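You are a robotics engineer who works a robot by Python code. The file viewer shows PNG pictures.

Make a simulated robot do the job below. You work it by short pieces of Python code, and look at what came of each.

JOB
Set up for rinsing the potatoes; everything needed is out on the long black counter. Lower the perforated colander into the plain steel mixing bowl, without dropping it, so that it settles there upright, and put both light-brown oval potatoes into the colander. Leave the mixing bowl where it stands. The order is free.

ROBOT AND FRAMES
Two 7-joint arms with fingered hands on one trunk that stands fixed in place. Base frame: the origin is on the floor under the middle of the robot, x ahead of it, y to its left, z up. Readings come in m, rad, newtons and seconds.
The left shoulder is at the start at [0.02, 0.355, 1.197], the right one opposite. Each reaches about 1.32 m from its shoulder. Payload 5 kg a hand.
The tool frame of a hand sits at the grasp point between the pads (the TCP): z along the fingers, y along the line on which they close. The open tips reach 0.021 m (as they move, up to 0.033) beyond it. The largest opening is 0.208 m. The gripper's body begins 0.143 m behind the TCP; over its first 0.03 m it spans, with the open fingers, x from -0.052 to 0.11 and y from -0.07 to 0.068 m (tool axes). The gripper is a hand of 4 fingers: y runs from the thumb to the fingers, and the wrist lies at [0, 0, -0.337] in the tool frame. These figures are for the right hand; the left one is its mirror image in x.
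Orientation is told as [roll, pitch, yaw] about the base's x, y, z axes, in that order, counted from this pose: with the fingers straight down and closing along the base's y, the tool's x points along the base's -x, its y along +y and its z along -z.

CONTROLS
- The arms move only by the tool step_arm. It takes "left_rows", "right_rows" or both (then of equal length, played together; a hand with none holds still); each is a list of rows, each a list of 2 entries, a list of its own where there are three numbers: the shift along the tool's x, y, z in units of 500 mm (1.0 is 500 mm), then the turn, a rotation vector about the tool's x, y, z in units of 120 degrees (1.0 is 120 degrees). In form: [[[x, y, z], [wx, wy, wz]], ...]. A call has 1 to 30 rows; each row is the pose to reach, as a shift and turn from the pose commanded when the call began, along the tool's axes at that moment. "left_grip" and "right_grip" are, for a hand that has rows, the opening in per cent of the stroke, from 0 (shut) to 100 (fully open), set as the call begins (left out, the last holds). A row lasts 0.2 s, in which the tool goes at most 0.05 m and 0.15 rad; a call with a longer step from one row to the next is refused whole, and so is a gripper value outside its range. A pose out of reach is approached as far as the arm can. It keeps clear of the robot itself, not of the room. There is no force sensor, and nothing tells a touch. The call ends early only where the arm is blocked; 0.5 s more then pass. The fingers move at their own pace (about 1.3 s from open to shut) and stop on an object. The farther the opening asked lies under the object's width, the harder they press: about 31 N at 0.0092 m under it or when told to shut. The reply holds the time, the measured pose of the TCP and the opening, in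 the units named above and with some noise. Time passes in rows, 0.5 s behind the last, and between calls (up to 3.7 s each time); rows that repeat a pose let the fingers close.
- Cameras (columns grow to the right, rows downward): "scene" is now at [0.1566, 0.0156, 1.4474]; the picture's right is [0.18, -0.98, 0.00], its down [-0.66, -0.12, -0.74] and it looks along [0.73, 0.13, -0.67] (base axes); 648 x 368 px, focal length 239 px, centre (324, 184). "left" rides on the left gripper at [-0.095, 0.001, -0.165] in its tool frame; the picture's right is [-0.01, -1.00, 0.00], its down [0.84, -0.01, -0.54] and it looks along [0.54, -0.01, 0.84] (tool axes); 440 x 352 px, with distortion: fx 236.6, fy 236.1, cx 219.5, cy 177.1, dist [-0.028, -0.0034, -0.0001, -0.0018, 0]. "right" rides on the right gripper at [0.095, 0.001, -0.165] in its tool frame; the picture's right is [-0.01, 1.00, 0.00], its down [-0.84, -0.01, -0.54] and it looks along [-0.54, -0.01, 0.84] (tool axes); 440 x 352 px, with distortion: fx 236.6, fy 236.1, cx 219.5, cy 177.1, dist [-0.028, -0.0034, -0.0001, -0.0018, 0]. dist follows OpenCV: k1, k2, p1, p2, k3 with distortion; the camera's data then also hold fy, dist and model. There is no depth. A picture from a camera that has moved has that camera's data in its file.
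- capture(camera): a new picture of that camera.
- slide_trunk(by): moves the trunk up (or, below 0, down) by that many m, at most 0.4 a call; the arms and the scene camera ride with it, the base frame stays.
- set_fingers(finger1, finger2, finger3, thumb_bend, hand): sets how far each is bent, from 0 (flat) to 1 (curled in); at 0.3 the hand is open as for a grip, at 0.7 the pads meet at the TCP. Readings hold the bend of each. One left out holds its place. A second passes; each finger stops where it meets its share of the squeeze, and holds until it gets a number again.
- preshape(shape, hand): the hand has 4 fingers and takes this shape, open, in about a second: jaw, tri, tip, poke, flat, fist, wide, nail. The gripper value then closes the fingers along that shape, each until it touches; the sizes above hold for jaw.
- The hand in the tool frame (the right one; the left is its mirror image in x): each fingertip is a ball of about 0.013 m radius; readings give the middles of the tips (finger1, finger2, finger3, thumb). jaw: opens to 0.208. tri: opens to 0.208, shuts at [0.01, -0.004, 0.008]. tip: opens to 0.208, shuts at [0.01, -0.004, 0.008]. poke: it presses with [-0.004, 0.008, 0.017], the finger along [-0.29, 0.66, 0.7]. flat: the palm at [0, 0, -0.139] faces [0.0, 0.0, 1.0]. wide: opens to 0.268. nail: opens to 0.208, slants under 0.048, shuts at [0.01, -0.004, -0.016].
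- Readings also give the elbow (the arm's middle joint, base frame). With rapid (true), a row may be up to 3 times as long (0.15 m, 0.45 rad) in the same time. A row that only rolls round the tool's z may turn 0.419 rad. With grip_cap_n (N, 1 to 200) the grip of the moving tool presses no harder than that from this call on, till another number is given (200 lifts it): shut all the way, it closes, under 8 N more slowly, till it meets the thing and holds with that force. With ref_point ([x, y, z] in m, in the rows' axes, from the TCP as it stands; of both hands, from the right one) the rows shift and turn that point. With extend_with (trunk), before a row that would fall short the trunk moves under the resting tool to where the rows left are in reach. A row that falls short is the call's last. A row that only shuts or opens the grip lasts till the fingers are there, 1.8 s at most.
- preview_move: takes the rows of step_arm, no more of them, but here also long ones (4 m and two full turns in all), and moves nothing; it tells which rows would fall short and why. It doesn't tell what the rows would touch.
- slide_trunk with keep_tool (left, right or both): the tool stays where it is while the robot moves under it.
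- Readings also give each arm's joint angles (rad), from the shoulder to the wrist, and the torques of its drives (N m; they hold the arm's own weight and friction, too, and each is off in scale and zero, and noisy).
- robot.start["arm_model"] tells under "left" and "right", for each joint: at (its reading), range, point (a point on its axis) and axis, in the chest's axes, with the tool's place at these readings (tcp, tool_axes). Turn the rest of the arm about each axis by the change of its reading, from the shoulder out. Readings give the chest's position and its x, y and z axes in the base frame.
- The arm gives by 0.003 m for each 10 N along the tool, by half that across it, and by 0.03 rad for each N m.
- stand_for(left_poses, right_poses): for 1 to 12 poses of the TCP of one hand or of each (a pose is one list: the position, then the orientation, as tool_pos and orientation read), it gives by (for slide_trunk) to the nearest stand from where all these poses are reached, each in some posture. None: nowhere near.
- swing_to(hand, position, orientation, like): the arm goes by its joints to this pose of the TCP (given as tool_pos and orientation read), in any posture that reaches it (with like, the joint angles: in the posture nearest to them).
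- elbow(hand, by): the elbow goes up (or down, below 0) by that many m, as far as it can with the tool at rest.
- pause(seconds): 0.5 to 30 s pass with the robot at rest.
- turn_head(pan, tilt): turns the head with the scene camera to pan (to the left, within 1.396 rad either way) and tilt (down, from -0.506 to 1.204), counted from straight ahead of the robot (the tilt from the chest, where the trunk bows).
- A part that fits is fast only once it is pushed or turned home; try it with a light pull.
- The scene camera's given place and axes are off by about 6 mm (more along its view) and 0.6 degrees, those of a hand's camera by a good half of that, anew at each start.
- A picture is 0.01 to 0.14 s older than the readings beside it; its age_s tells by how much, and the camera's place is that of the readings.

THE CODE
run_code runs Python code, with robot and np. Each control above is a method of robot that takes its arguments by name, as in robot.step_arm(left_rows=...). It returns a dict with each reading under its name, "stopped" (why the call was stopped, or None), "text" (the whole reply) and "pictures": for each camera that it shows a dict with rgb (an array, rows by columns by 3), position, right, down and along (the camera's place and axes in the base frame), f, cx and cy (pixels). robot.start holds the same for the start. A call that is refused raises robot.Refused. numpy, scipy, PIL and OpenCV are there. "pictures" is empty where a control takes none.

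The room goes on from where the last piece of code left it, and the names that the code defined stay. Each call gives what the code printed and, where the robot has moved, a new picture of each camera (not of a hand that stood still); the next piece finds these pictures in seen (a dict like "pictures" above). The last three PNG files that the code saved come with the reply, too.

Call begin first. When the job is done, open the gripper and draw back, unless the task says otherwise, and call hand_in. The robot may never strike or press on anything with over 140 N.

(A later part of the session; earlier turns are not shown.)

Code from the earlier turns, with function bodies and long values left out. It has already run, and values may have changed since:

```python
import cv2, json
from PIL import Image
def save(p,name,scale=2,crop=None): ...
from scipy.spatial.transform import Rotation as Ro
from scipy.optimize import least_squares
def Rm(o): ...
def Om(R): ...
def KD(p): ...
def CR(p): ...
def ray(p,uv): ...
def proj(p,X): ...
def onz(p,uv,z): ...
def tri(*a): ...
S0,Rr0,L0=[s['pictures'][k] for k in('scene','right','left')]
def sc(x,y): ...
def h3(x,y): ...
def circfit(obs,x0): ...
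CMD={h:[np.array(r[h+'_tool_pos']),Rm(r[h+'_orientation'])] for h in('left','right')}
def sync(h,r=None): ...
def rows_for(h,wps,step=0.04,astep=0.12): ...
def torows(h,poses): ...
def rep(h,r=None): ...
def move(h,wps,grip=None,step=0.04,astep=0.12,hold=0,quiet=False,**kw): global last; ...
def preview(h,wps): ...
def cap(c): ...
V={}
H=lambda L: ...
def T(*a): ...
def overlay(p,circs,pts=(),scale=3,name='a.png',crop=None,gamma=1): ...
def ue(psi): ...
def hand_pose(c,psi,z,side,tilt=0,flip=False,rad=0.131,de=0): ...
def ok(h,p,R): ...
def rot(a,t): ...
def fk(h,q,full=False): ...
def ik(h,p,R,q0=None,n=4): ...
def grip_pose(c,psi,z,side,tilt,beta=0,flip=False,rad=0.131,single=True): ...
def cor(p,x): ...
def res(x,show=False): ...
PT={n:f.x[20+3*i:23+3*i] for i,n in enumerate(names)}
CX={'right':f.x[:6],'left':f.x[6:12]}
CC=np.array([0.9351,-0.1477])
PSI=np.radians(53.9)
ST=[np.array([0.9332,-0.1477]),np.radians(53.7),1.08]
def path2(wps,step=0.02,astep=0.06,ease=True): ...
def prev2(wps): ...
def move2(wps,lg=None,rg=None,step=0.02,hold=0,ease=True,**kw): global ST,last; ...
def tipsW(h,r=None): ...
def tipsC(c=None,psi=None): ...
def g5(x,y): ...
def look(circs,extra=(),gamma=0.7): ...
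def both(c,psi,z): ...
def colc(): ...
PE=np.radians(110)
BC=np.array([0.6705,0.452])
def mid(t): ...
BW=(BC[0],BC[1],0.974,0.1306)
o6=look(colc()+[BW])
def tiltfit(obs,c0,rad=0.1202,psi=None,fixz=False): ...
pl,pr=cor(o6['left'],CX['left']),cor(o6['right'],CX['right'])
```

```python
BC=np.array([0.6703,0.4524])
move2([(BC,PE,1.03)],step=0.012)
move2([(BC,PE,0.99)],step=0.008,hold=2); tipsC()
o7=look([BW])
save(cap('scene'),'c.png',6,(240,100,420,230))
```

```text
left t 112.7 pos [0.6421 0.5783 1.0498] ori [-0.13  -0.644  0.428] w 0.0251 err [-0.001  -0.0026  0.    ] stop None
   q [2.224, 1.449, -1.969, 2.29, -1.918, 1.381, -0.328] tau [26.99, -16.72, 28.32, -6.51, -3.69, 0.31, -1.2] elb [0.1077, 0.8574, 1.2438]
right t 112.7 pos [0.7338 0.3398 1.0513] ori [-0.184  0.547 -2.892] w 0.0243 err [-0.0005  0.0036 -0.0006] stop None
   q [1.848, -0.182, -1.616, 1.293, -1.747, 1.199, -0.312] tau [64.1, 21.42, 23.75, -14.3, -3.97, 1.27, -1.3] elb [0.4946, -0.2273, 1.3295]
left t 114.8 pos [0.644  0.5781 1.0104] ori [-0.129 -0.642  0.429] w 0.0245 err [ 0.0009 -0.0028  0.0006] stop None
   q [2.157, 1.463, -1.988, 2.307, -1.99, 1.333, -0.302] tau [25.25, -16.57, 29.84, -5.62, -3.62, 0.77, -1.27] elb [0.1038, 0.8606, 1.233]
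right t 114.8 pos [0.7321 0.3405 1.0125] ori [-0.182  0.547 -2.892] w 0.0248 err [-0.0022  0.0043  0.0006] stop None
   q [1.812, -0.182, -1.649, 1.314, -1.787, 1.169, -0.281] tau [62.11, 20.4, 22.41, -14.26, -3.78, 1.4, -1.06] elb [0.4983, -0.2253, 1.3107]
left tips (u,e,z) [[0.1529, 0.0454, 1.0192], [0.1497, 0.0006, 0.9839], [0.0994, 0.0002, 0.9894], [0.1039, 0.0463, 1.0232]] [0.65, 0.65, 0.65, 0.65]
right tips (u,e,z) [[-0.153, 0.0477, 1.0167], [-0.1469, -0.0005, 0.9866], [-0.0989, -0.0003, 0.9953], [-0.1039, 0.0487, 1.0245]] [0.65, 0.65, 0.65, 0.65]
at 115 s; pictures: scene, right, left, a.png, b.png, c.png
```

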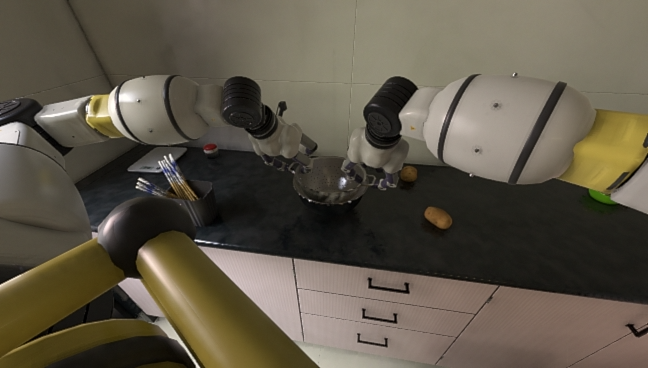

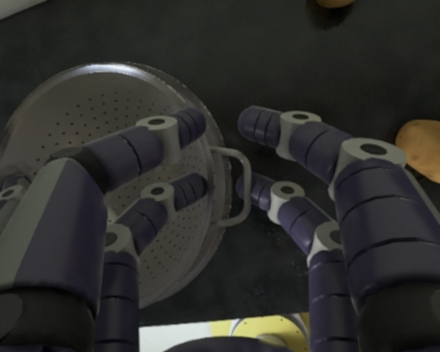

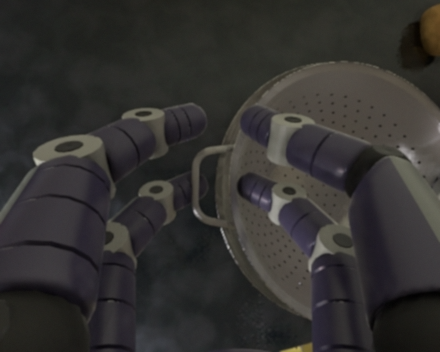

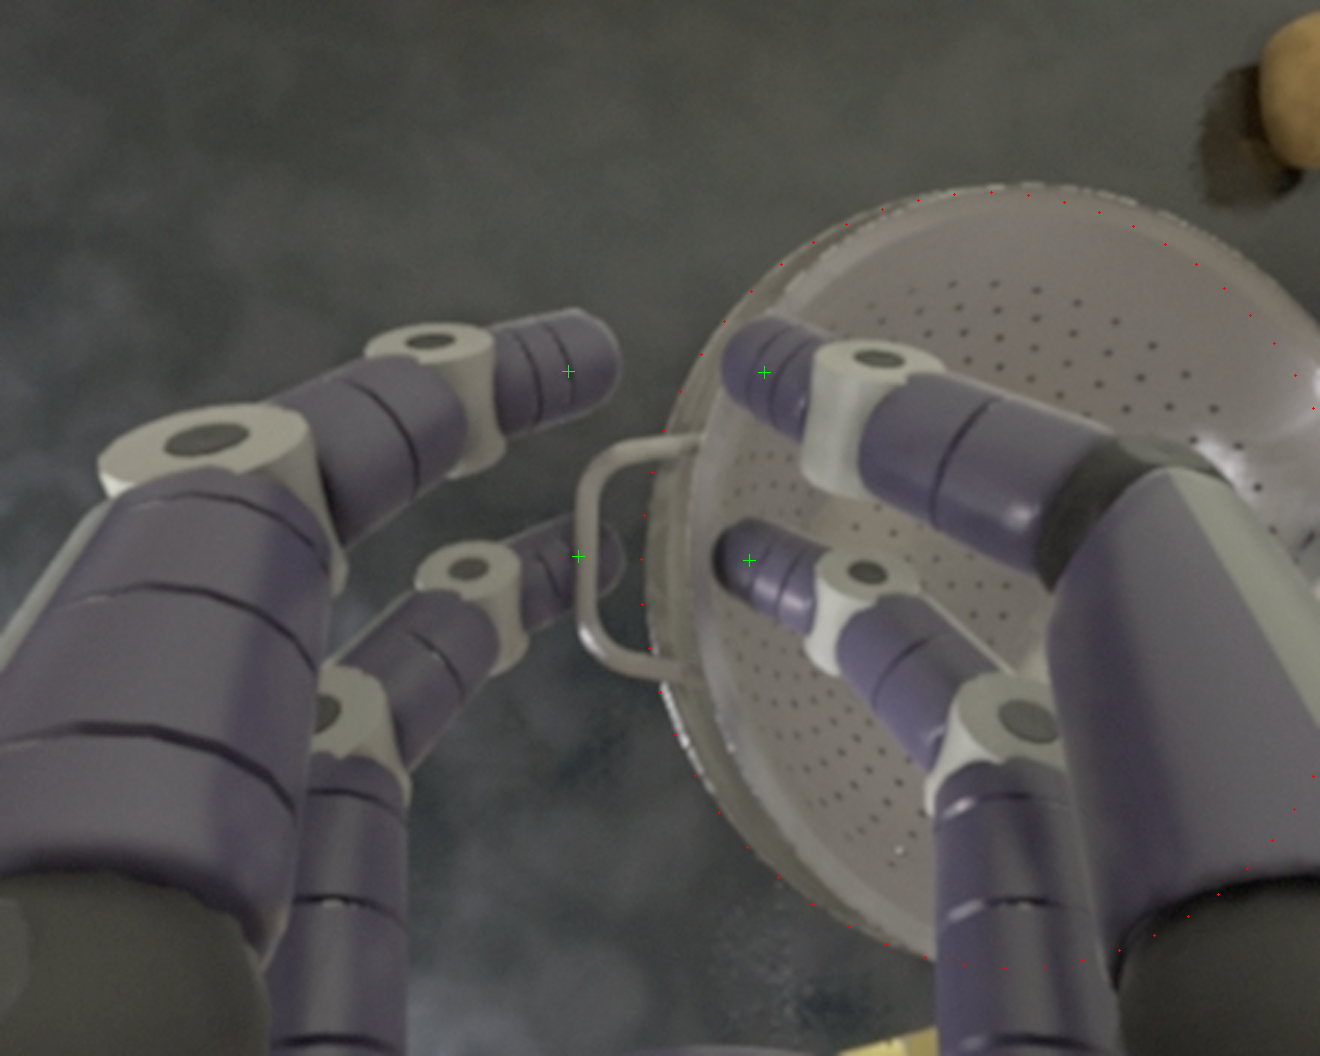

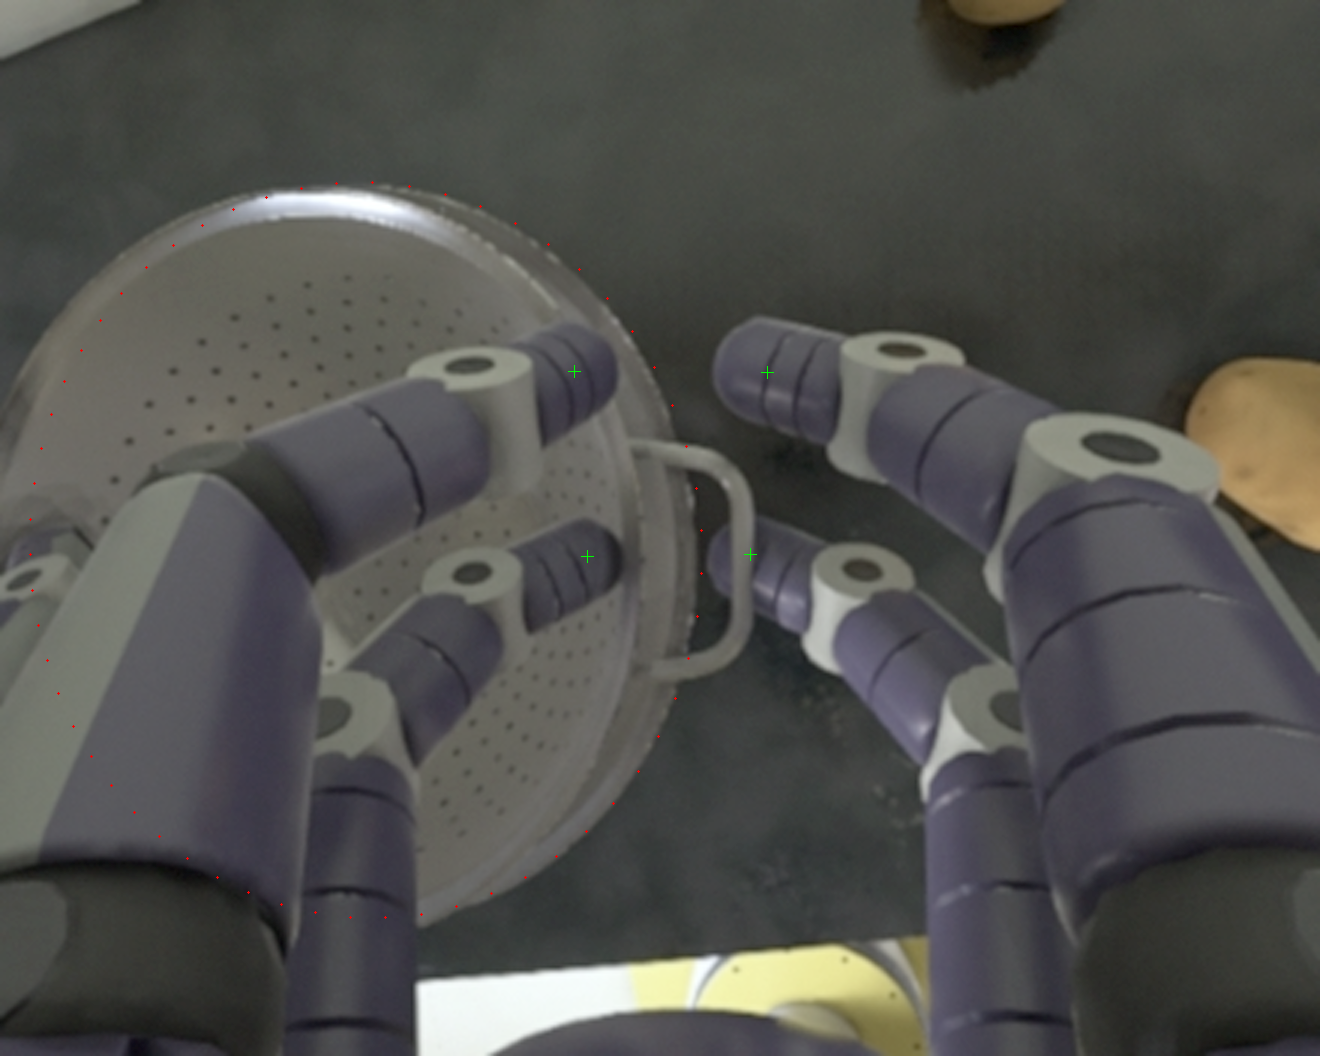

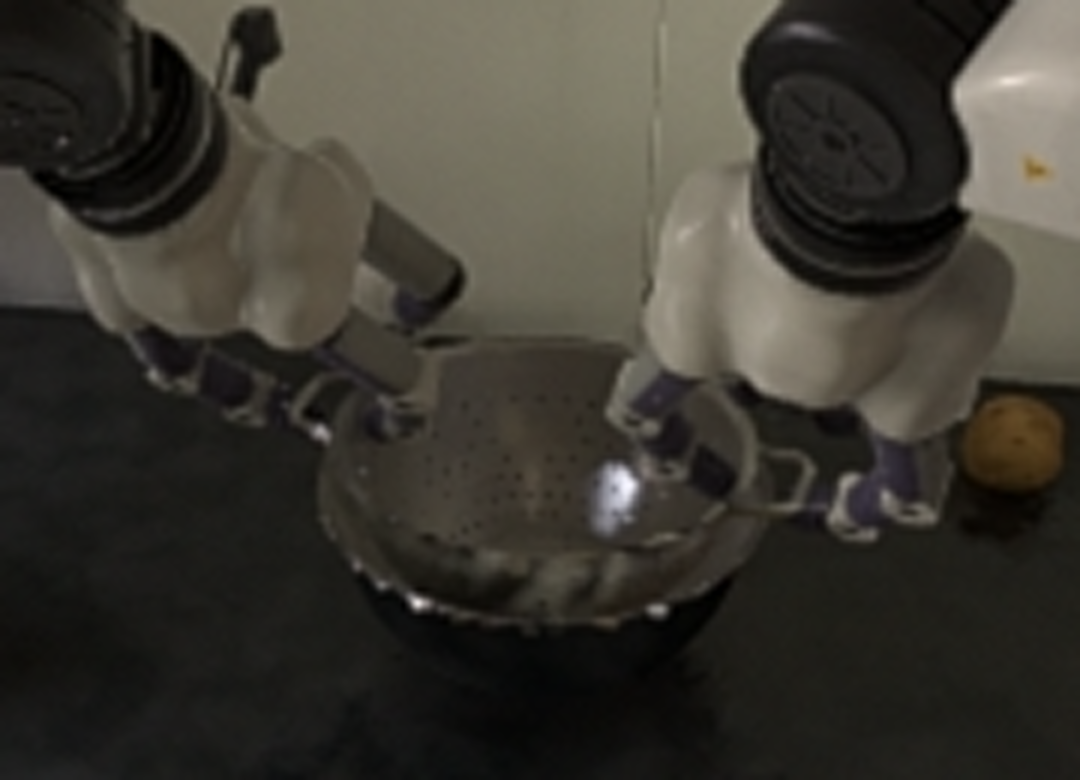

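```python
BC2=BC-0.001*ue(PE)[0][:2]
move2([(BC2,PE,0.99)],lg=13.5,rg=13.5,hold=4); tipsC()
seq=[]
for z in (0.979,0.972,0.966):
    move2([(BC2,PE,z)],step=0.003,hold=1); tipsC()
    seq.append((cap('left'),cap('right'),cap('scene')))
def strip(seq):
    rows=[]
    for l_,r_,s_ in seq:
        a=cv2.resize(l_['rgb'][130:250,160:280],None,fx=3,fy=3,interpolation=cv2.INTER_CUBIC); b=cv2.resize(r_['rgb'][130:250,170:290],None,fx=3,fy=3,interpolation=cv2.INTER_CUBIC)
        c=cv2.resize(s_['rgb'][148:220,275:395],None,fx=5,fy=5,interpolation=cv2.INTER_CUBIC); rows.append(np.hstack([a,b,c]))
    Image.fromarray((255*(np.vstack(rows)/255.)**0.7).astype(np.uint8)).save('a.png')
strip(seq)
```

```text
left t 116.3 pos [0.6429 0.5781 1.0093] ori [-0.127 -0.642  0.427] w 0.0289 err [-0.0005 -0.0019 -0.0005] stop None
   q [2.155, 1.461, -1.988, 2.307, -1.991, 1.333, -0.3] tau [24.0, -16.27, 24.78, -5.54, -3.84, 0.86, -1.0] elb [0.1038, 0.8606, 1.233]
right t 116.3 pos [0.732  0.3389 1.0119] ori [-0.181  0.549 -2.893] w 0.0288 err [-0.0026  0.0037 -0.    ] stop None
   q [1.813, -0.182, -1.651, 1.316, -1.787, 1.171, -0.279] tau [63.93, 18.13, 20.74, -15.45, -3.58, 1.26, -1.08] elb [0.5025, -0.228, 1.313]
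left tips (u,e,z) [[0.1563, 0.0446, 1.0168], [0.1509, -0.0018, 0.9844], [0.1004, -0.0017, 0.989], [0.1025, 0.0452, 1.0233]] [0.65, 0.65, 0.65, 0.65]
right tips (u,e,z) [[-0.155, 0.0483, 1.0153], [-0.1474, -0.0011, 0.986], [-0.0977, -0.001, 0.9937], [-0.102, 0.0485, 1.0247]] [0.65, 0.65, 0.65, 0.64]
left t 118.0 pos [0.6423 0.578  0.9982] ori [-0.119 -0.642  0.422] w 0.0285 err [-0.0011 -0.002  -0.0006] stop None
   q [2.136, 1.463, -1.995, 2.313, -2.014, 1.323, -0.291] tau [24.99, -16.37, 29.1, -6.0, -3.58, 0.26, -1.13] elb [0.0997, 0.8581, 1.2318]
right t 118.0 pos [0.7338 0.3395 0.9999] ori [-0.177  0.551 -2.889] w 0.0282 err [-0.0008  0.0043 -0.001 ] stop None
   q [1.803, -0.182, -1.662, 1.318, -1.798, 1.162, -0.276] tau [65.04, 15.2, 23.96, -14.11, -3.32, 0.61, -0.99] elb [0.4991, -0.2264, 1.3075]
left tips (u,e,z) [[0.1564, 0.044, 1.0059], [0.1532, -0.0017, 0.9719], [0.1002, -0.0017, 0.977], [0.1025, 0.0446, 1.012]] [0.65, 0.65, 0.65, 0.65]
right tips (u,e,z) [[-0.155, 0.0502, 1.0035], [-0.1505, 0.0016, 0.9733], [-0.0961, 0.0007, 0.9815], [-0.1019, 0.0503, 1.0127]] [0.65, 0.65, 0.65, 0.64]
left t 119.2 pos [0.6431 0.5794 0.9938] ori [-0.121 -0.642  0.422] w 0.0285 err [-0.0003 -0.0006  0.002 ] stop None
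   q [2.128, 1.463, -1.997, 2.314, -2.023, 1.318, -0.286] tau [20.51, -15.92, 24.34, -3.94, -1.55, 0.34, -1.34] elb [0.1034, 0.8577, 1.2303]
right t 119.2 pos [0.7351 0.3393 0.9966] ori [-0.179  0.551 -2.89 ] w 0.0289 err [0.0005 0.0041 0.0027] stop None
   q [1.798, -0.182, -1.665, 1.319, -1.803, 1.159, -0.272] tau [57.04, 15.91, 19.81, -11.88, -2.03, 1.46, -1.14] elb [0.5038, -0.2273, 1.3059]
left tips (u,e,z) [[0.1574, 0.0453, 1.0014], [0.1542, -0.0005, 0.9675], [0.1013, -0.0005, 0.9726], [0.1036, 0.0458, 1.0077]] [0.65, 0.65, 0.65, 0.64]
right tips (u,e,z) [[-0.1556, 0.0514, 1.0001], [-0.1512, 0.0024, 0.9705], [-0.0984, 0.0021, 0.9789], [-0.1026, 0.0515, 1.0095]] [0.65, 0.65, 0.65, 0.64]
left t 120.6 pos [0.6438 0.578  0.9883] ori [-0.124 -0.645  0.424] w 0.0285 err [ 0.0004 -0.002   0.0025] stop None
   q [2.117, 1.463, -1.998, 2.316, -2.033, 1.311, -0.279] tau [20.22, -14.75, 23.55, -4.64, -1.87, 0.8, -1.11] elb [0.1016, 0.8575, 1.2301]
right t 120.6 pos [0.7336 0.3392 0.9908] ori [-0.177  0.547 -2.889] w 0.0289 err [-0.001   0.004   0.0029] stop None
   q [1.792, -0.183, -1.67, 1.318, -1.805, 1.155, -0.272] tau [58.08, 13.95, 20.01, -8.84, -2.74, 0.82, -1.47] elb [0.5048, -0.2252, 1.3009]
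left tips (u,e,z) [[0.1559, 0.0455, 0.996], [0.1526, -0.0002, 0.9619], [0.0973, -0.0007, 0.9675], [0.102, 0.046, 1.0023]] [0.65, 0.65, 0.64, 0.64]
right tips (u,e,z) [[-0.1552, 0.0499, 0.9943], [-0.1508, 0.0008, 0.9649], [-0.098, 0.0006, 0.9731], [-0.1022, 0.0501, 1.0035]] [0.65, 0.65, 0.65, 0.64]
at 121 s; pictures: scene, right, left, a.png
```

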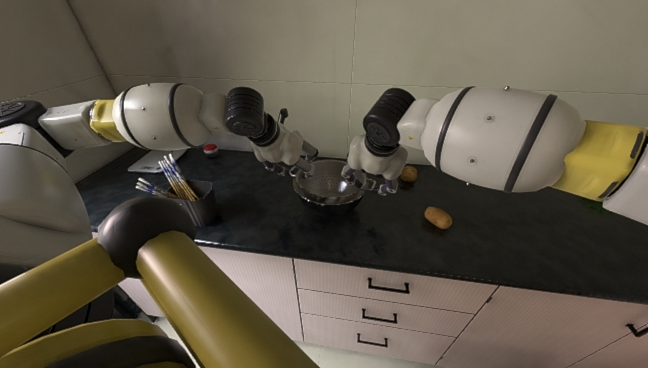

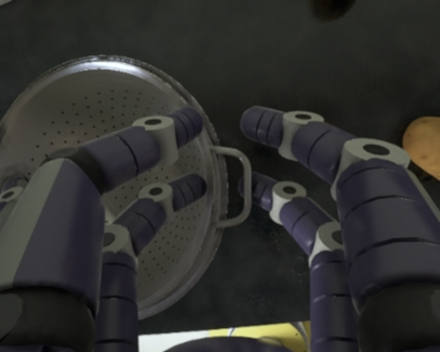

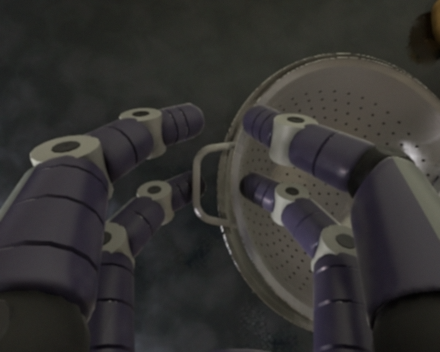

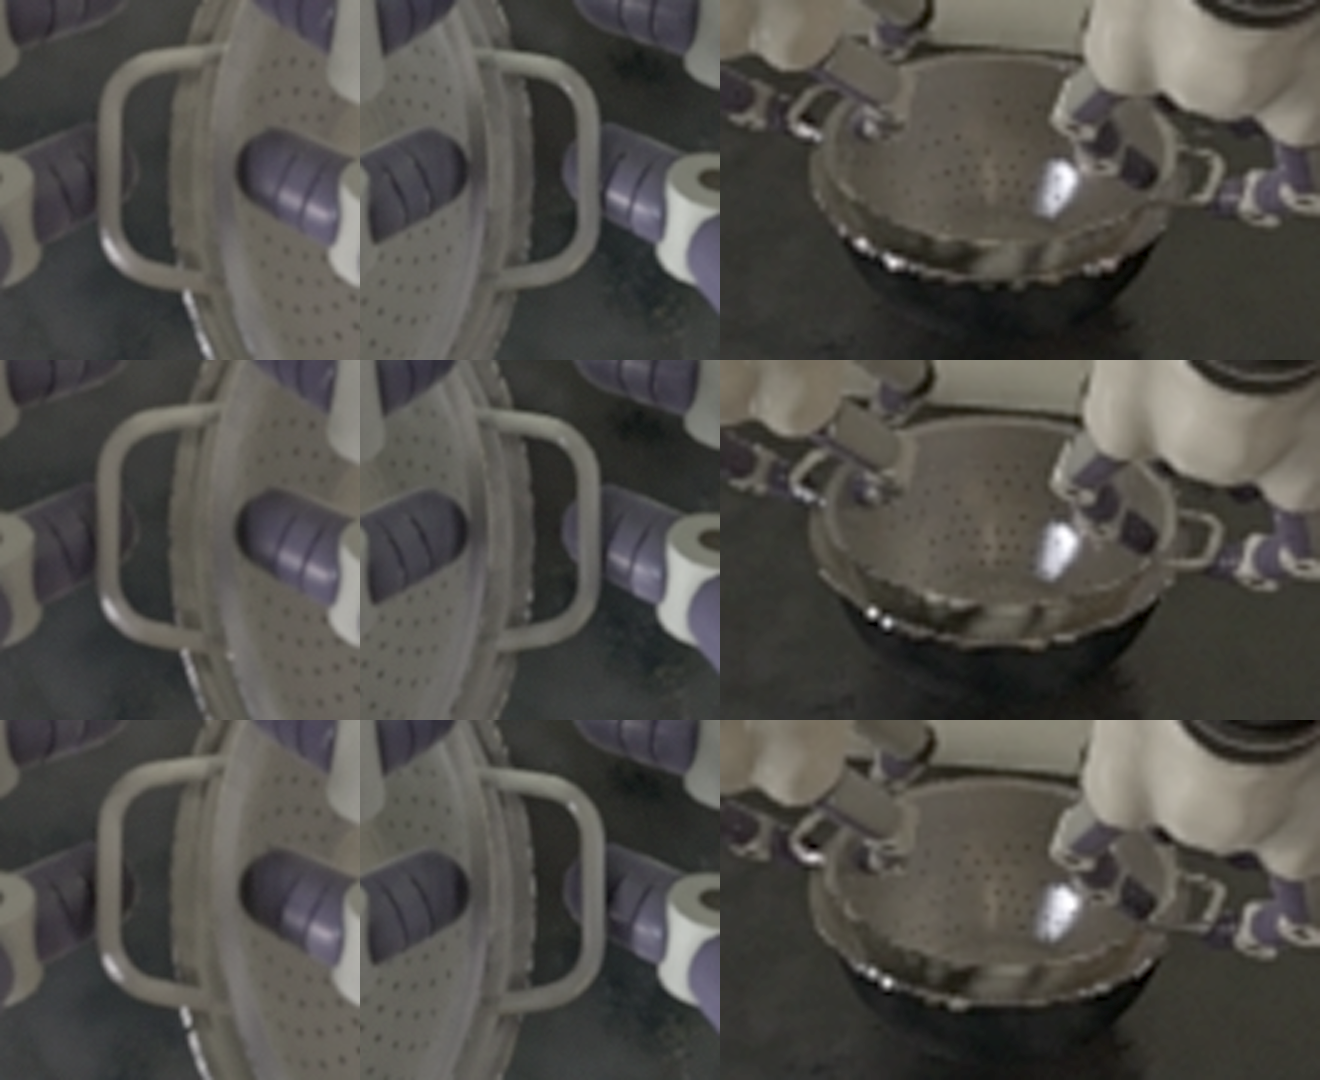

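```python
seq=[]
move2([(BC2,PE,0.966)],lg=18,rg=18,hold=4); seq.append((cap('left'),cap('right'),cap('scene')))
move2([(BC2,PE,0.966)],lg=34,rg=34,hold=6); tipsC(); seq.append((cap('left'),cap('right'),cap('scene')))
strip(seq)
```

```text
left t 122.3 pos [0.6422 0.5787 0.9869] ori [-0.113 -0.642  0.415] w 0.0375 err [-0.0012 -0.0013  0.0011] stop None
   q [2.115, 1.464, -2.0, 2.316, -2.037, 1.312, -0.286] tau [25.41, -17.08, 26.95, -2.12, -2.37, -1.73, -1.08] elb [0.1016, 0.8575, 1.2301]
right t 122.3 pos [0.7346 0.3373 0.9883] ori [-0.164  0.551 -2.881] w 0.0384 err [-0.      0.0021  0.0004] stop None
   q [1.794, -0.185, -1.676, 1.318, -1.81, 1.159, -0.272] tau [59.03, 10.44, 25.29, -11.39, -2.6, -1.4, -0.81] elb [0.5026, -0.2253, 1.3038]
left t 124.3 pos [0.6433 0.5794 0.9857] ori [-0.11  -0.642  0.414] w 0.0705 err [-0.0001 -0.0006 -0.0001] stop None
   q [2.115, 1.464, -2.0, 2.316, -2.039, 1.314, -0.288] tau [24.97, -19.35, 28.18, -1.75, -2.56, -2.49, -0.93] elb [0.1018, 0.8579, 1.2282]
right t 124.3 pos [0.7347 0.3373 0.9881] ori [-0.162  0.551 -2.881] w 0.0703 err [0.0001 0.0021 0.0002] stop None
   q [1.794, -0.185, -1.676, 1.318, -1.81, 1.159, -0.272] tau [61.55, 8.85, 25.01, -10.1, -2.4, -1.79, -1.06] elb [0.5026, -0.2253, 1.3038]
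left tips (u,e,z) [[0.1783, 0.0465, 0.9923], [0.1755, -0.0004, 0.9564], [0.0788, -0.0003, 0.9667], [0.0829, 0.0458, 1.0003]] [0.57, 0.56, 0.56, 0.57]
right tips (u,e,z) [[-0.1771, 0.0497, 0.9903], [-0.1734, 0.0009, 0.9585], [-0.0783, 0.0013, 0.9721], [-0.0823, 0.0495, 1.0022]] [0.57, 0.56, 0.56, 0.57]
at 124 s; pictures: scene, right, left, a.png
```

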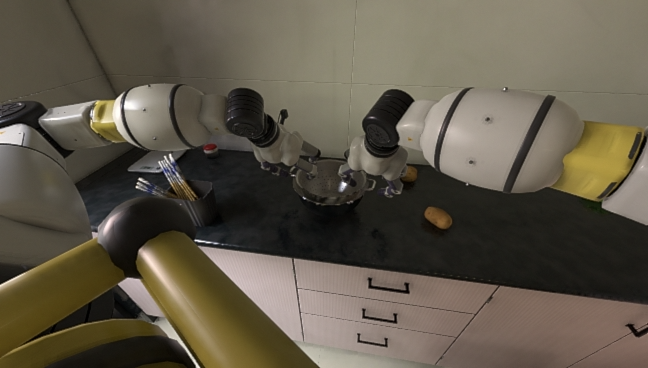

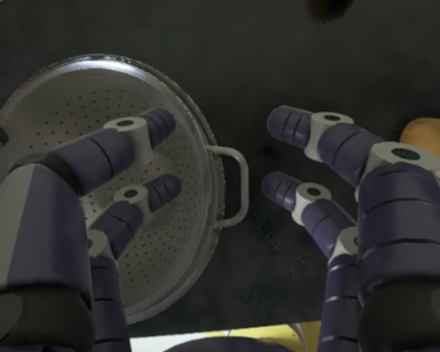

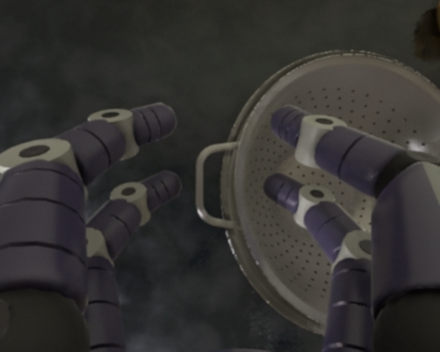

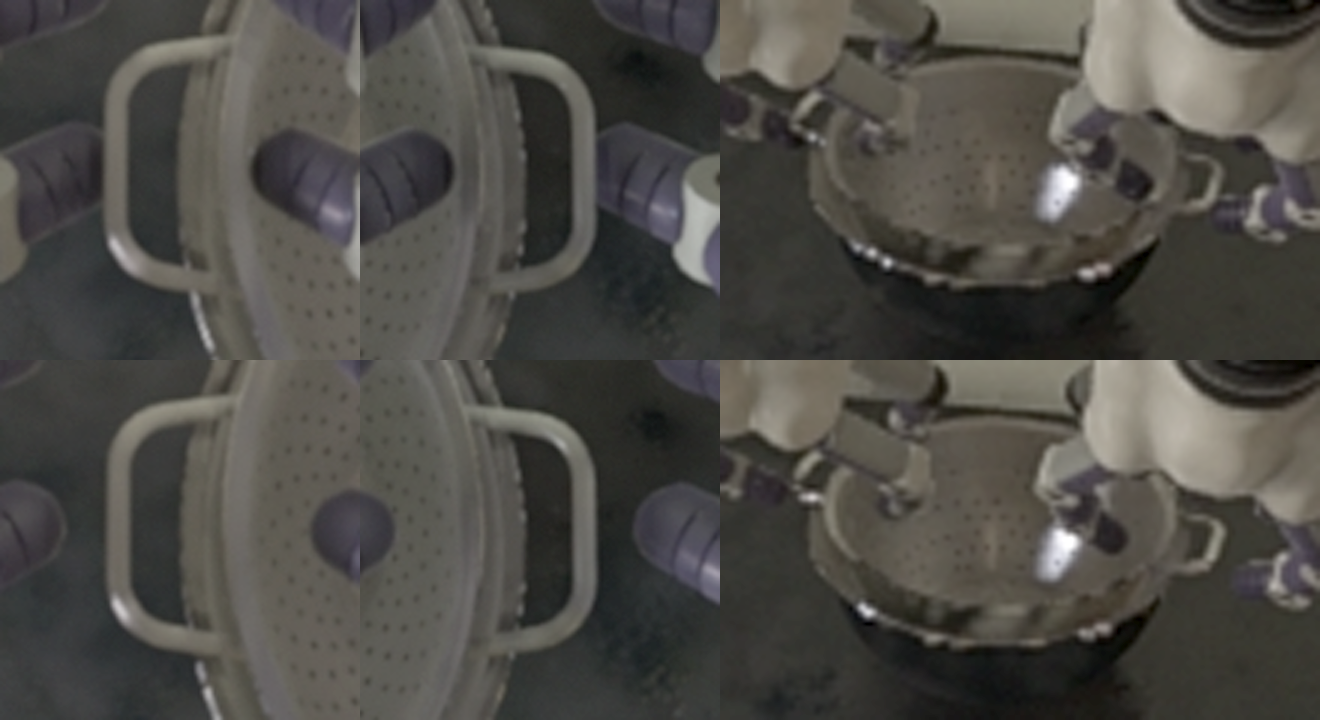

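```python
move2([(BC2,PE,1.03)],step=0.012)
move2([(BC2,PE,1.13)],step=0.03,hold=1)
o8=look([BW,(BC[0],BC[1],0.988,0.1202)])
move('right',[([0.86,0.10,1.13],Om(CMD['right'][1]))],grip=100,hold=3); V['r1']=cap('right')
save(V['r1'],'c.png',3)
```

```text
left t 126.6 pos [0.6429 0.5803 1.0506] ori [-0.11  -0.642  0.414] w 0.0705 err [-0.0005  0.0003  0.0008] stop None
   q [2.225, 1.442, -1.97, 2.285, -1.916, 1.391, -0.339] tau [24.49, -23.16, 27.16, -3.13, -2.29, -2.47, -0.92] elb [0.1069, 0.8567, 1.2464]
right t 126.6 pos [0.7346 0.3358 1.0516] ori [-0.162  0.551 -2.881] w 0.0703 err [-0.      0.0006 -0.0003] stop None
   q [1.85, -0.183, -1.618, 1.29, -1.751, 1.211, -0.323] tau [59.31, 11.3, 25.97, -8.48, -2.45, -1.73, -0.69] elb [0.4967, -0.2233, 1.3285]
left t 128.2 pos [0.6437 0.5799 1.1499] ori [-0.11  -0.642  0.414] w 0.0706 err [ 0.0003 -0.0001  0.0001] stop None
   q [2.323, 1.381, -1.871, 2.204, -1.759, 1.508, -0.401] tau [26.9, -24.38, 27.63, -5.22, -2.32, -2.61, -0.83] elb [0.1238, 0.8505, 1.2812]
right t 128.2 pos [0.734  0.3378 1.1537] ori [-0.162  0.551 -2.881] w 0.0703 err [-0.0006  0.0026  0.0018] stop None
   q [1.943, -0.197, -1.529, 1.204, -1.66, 1.299, -0.41] tau [60.23, 15.67, 22.31, -13.38, -2.24, -2.07, -0.78] elb [0.4767, -0.2192, 1.3751]
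right t 130.6 pos [0.8606 0.1003 1.1308] ori [-0.162  0.551 -2.881] w 0.207 err [0.0006 0.0003 0.0008] stop None
   q [1.864, 0.197, -1.552, 1.379, -1.649, 1.237, -0.639] tau [68.7, 5.85, 28.98, -10.81, -1.95, -2.43, -0.66] elb [0.5026, -0.4217, 1.3429]
at 131 s; pictures: scene, right, left, a.png, b.png, c.png
```

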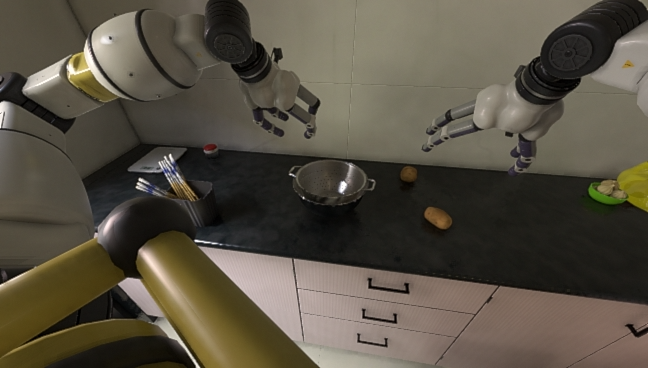

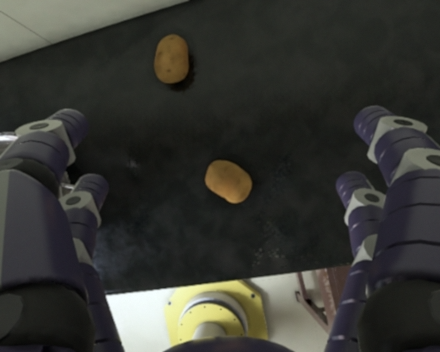

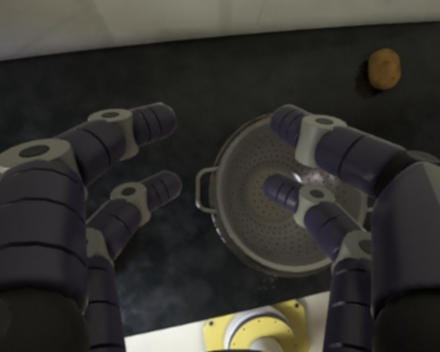

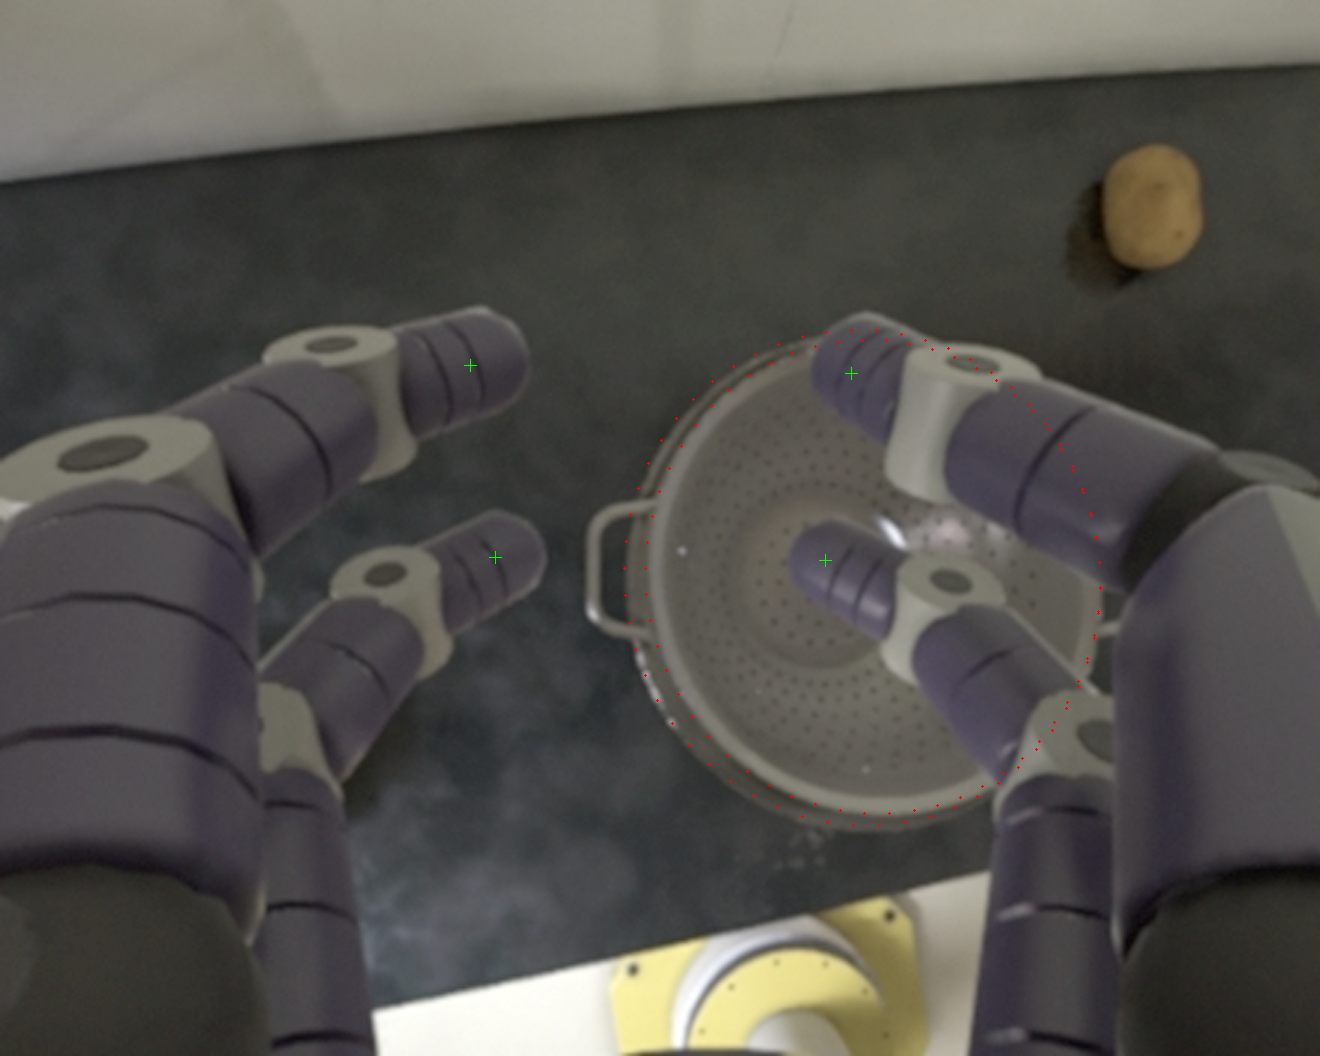

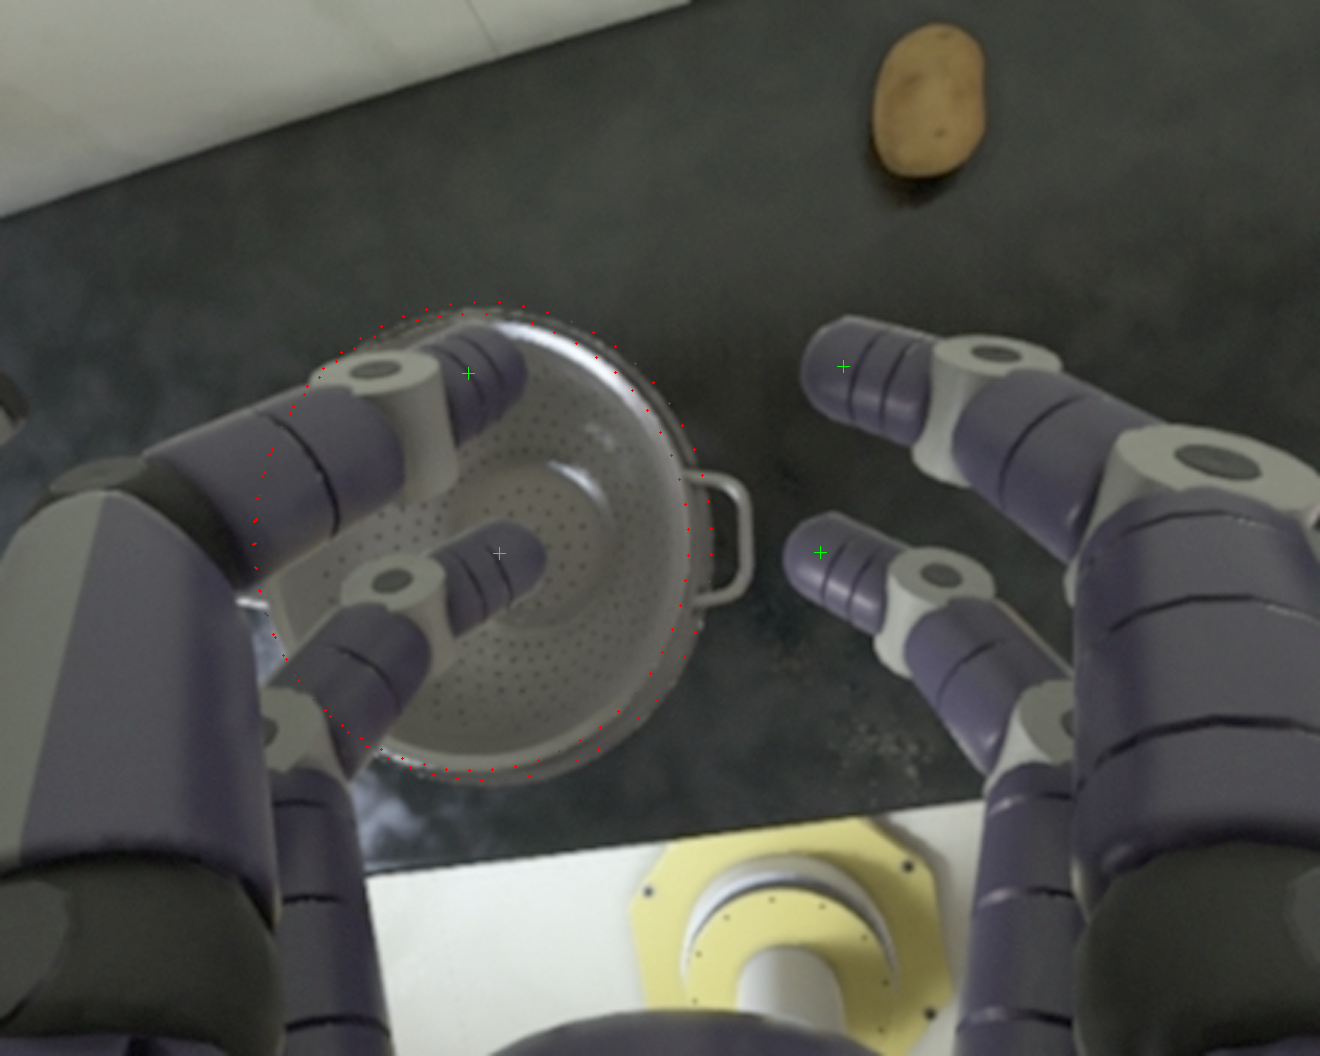

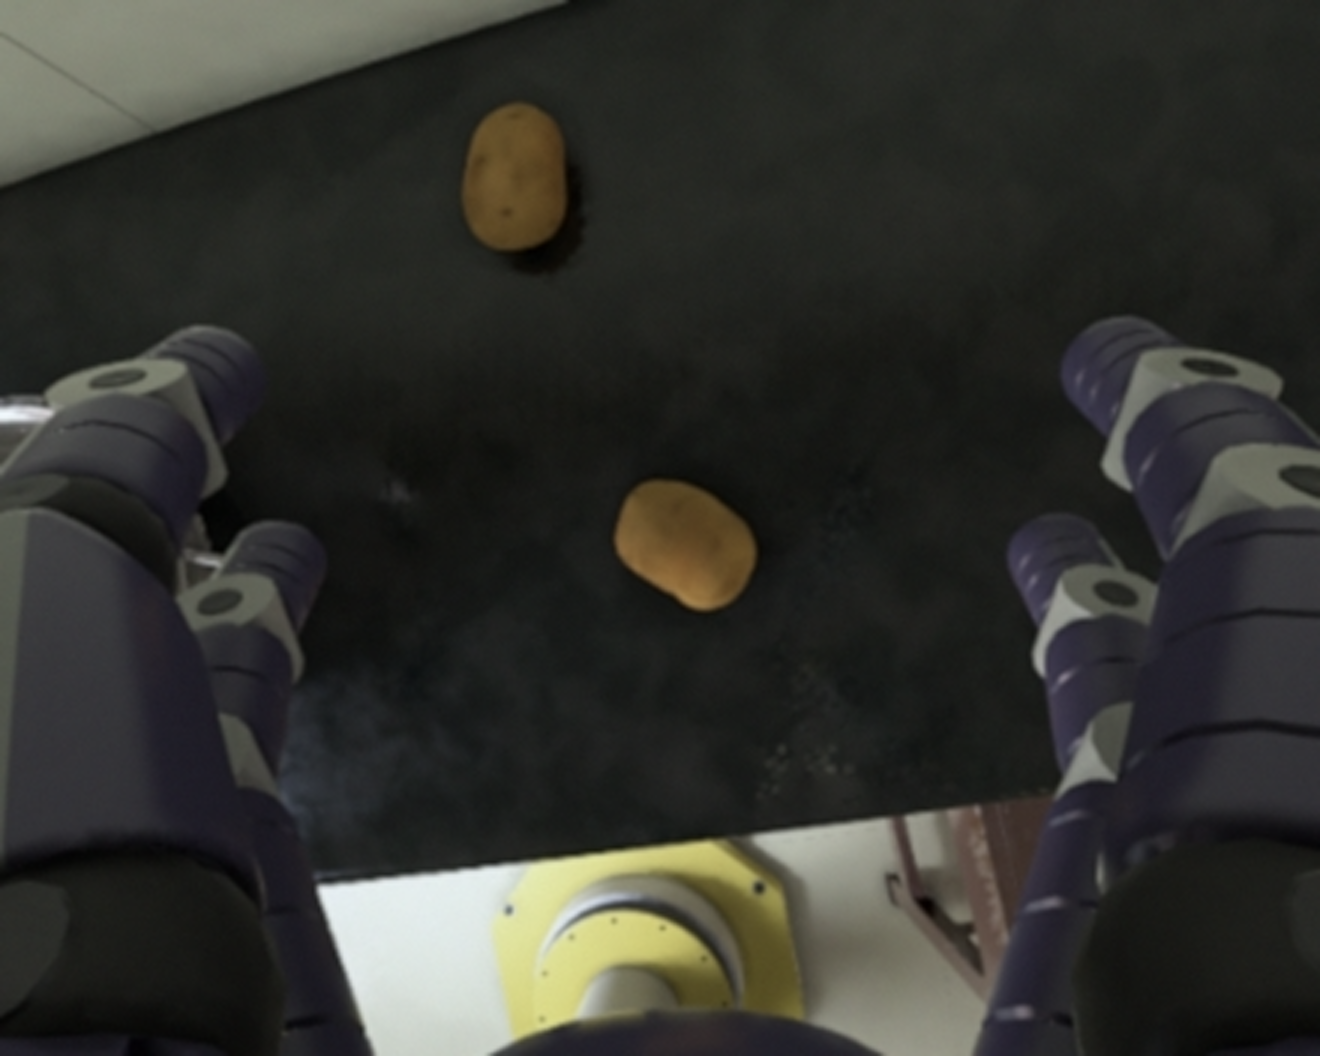

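```python
def potcont(p,X):
    u=proj(p,X)[0]; im=cv2.resize(p['rgb'],None,fx=3,fy=3,interpolation=cv2.INTER_CUBIC).astype(float)
    d=im[...,0]-im[...,2]; c=((u+.5)*3-.5).round().astype(int)
    thr=0.42*np.median(d[c[1]-15:c[1]+15,c[0]-15:c[0]+15])
    n,lab=cv2.connectedComponents((d>thr).astype(np.uint8)); m=(lab==lab[c[1],c[0]]).astype(np.uint8)
    C=max(cv2.findContours(m,cv2.RETR_EXTERNAL,cv2.CHAIN_APPROX_NONE)[0],key=len)[:,0,:]
    return (C+.5)/3-.5
def ellfit(views,X0):
    obs=[(p,np.array([ray(p,uv)[1] for uv in C[::max(1,len(C)//30)]])) for p in views for C in [potcont(p,X0)]]
    def rs(x):
        A=np.diag(1/x[3:6])@Ro.from_euler('z',x[6]).as_matrix().T; r=[]
        for p,D in obs:
            o=A@(p['position']-x[:3]); d=D@A.T; d/=np.linalg.norm(d,axis=1)[:,None]
            r+=list(np.linalg.norm(np.cross(d,o),axis=1)-1)
        return np.array(r)*0.03
    b=min((least_squares(rs,np.r_[X0,.04,.03,.025,a]) for a in (0.3,1.3)),key=lambda f:f.cost); print(b.x,np.degrees(b.x[6]),np.std(b.fun)); return b.x
cr=lambda p:cor(p,CX['right']); cl=lambda p:cor(p,CX['left'])
E1=ellfit([cr(V[k]) for k in('r1','c0','c2','c4','c5')]+[cl(V[k]) for k in('b2','l1','l2')],PT['pot1'])
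X2,e=tri((cr(V['r1']),h3(515,177)),(cl(o8['left']),h3(1152,206)),(cr(V['c4']),h3(469,798))); print(X2,e)
E2=ellfit([cr(V['r1']),cr(V['c4']),cr(o8['right']),cr(o6['right']),cl(o8['left'])],X2)
for p,uvs in((cr(V['r1']),[(10,186),(300,82),(560,3)]),(cl(o8['left']),[(10,183),(700,101),(1300,66)])):
    print([onz(p,h3(*uv),0.849) for uv in uvs],[onz(p,h3(*uv),0.849)[:2]@[0.864,0.503] for uv in uvs])
C1=potcont(cr(V['r1']),E1[:3]); W1=np.array([onz(cr(V['r1']),uv,E1[2]) for uv in C1]); print(cv2.minAreaRect((W1[:,:2]*1000).astype(np.float32)))
C2=potcont(cr(V['r1']),E2[:3]); W2=np.array([onz(cr(V['r1']),uv,E2[2]) for uv in C2]); print(cv2.minAreaRect((W2[:,:2]*1000).astype(np.float32)))
move('right',[([0.72,-0.35,1.2],[0,0,2.6])],hold=1)
```

```text
[0.8312 0.1153 0.8734 0.0489 0.0351 0.0315 1.3003] 74.50295960249998 0.0013131158852623165
[1.0207 0.2983 0.8727] [array([-0.1091, -0.3748]), array([-0.0996,  0.352 ]), array([-0.0323, -0.0463])]
[1.0191 0.2972 0.8741 0.0475 0.0348 0.0266 0.2543] 14.568753757556374 0.0012727939711161943
[array([0.9184, 0.7131, 0.849 ]), array([1.053 , 0.4907, 0.849 ]), array([1.151 , 0.3186, 0.849 ])] [np.float64(1.1522111201963758), np.float64(1.1565866416107506), np.float64(1.1547372107566654)]
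[array([0.7261, 1.0491, 0.849 ]), array([0.9694, 0.6396, 0.849 ]), array([1.2249, 0.1886, 0.849 ])] [np.float64(1.15503030966248), np.float64(1.159289179329618), np.float64(1.1532194238086226)]
((831.55322265625, 114.86243438720703), (93.6212158203125, 68.9307632446289), 76.20249938964844)
((1019.4605712890625, 298.9405517578125), (96.8030776977539, 70.38251495361328), 22.413284301757812)
right t 133.6 pos [ 0.7184 -0.3501  1.2029] ori [-0.005 -0.001  2.604] w 0.207 err [-0.0016 -0.0001  0.0029] stop None
   q [2.086, 0.696, -1.662, 1.473, -1.196, 1.84, -0.22] tau [57.57, -5.81, 22.84, -11.21, -0.52, -0.22, -0.88] elb [0.3859, -0.6536, 1.3979]
at 134 s; pictures: scene, right
```

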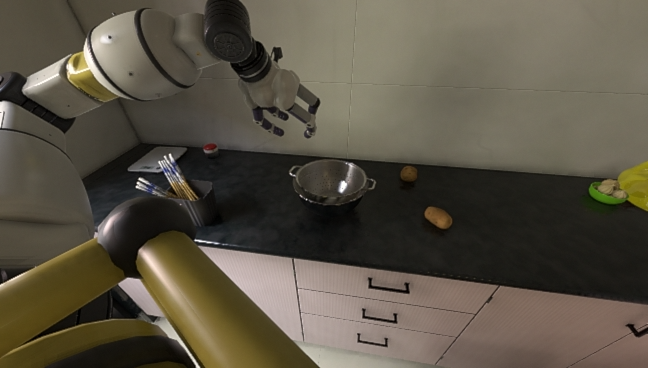

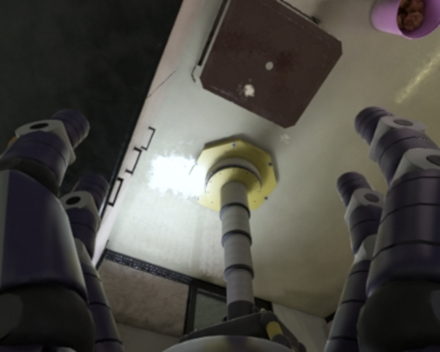

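```python
# scene camera: shift the principal point so the known rim matches
def shiftfit(p,L,c):
    def rs(x):
        q=dict(p); q['cx']+=x[0]; q['cy']+=x[1]
        return [np.hypot(*(onz(q,uv,c[2])[:2]-c[:2]))-c[3] for uv in L]
    x=least_squares(rs,[0,0.]).x; q=dict(p); q['cx']+=x[0]; q['cy']+=x[1]; print(x); return q
q=shiftfit(S0,[sc(*a) for a in[(887,240),(920,197),(1000,185),(1080,199),(1140,235),(1161,275),(1130,320),(1060,333),(980,320),(915,285)]],np.array([.935,-.1477,.975,.1202]))
overlay(q,[(.935,-.1477,.865+h,np.sqrt(.1124**2-(h-.1007)**2)) for h in (0.02,0.04,0.06,0.08)]+[(.935,-.1477,.849,.056)],scale=10,crop=(350,110,470,200),gamma=0.55,name='a.png')
Y1=np.radians(75)
P1=np.array([0.8312,0.1152])
move('left',[([0.70,0.45,1.17],[0,0,0.7])],grip=52)
move('left',[([P1[0],P1[1],1.06],[0,0,Y1])]);
move('left',[([P1[0],P1[1],0.96],[0,0,Y1])],hold=2); p=cap('left')
overlay(cl(p),[],list(tipsW('left'))+[E1[:3]]+list(W1[::12]),name='b.png',gamma=0.7)
```

```text
[-1.6036 -0.9643]
left t 135.4 pos [0.699  0.4509 1.1707] ori [0.002 0.004 0.699] w 0.1078 err [-0.001   0.0009  0.0007] stop None
   q [2.199, 0.843, -1.869, 1.545, -1.162, 1.766, -0.194] tau [47.2, -10.84, 28.04, -9.66, 0.25, -1.07, -0.78] elb [0.3218, 0.7111, 1.405]
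left t 138.6 pos [0.832  0.116  1.0589] ori [0.004 0.001 1.31 ] w 0.1077 err [ 0.0008  0.0008 -0.0011] stop None
   q [1.99, 0.225, -1.913, 1.117, -1.1, 1.548, 0.555] tau [64.33, 4.41, 23.33, -8.5, 0.26, -1.09, -0.61] elb [0.488, 0.4357, 1.3886]
left t 140.8 pos [0.8314 0.1155 0.9598] ori [0.002 0.001 1.31 ] w 0.1077 err [ 0.0002  0.0003 -0.0002] stop None
   q [1.908, 0.246, -1.958, 1.197, -1.152, 1.426, 0.595] tau [64.17, 3.47, 25.96, -8.89, 0.17, -0.73, -0.97] elb [0.4992, 0.4463, 1.3524]
at 141 s; pictures: scene, left, a.png, b.png
```

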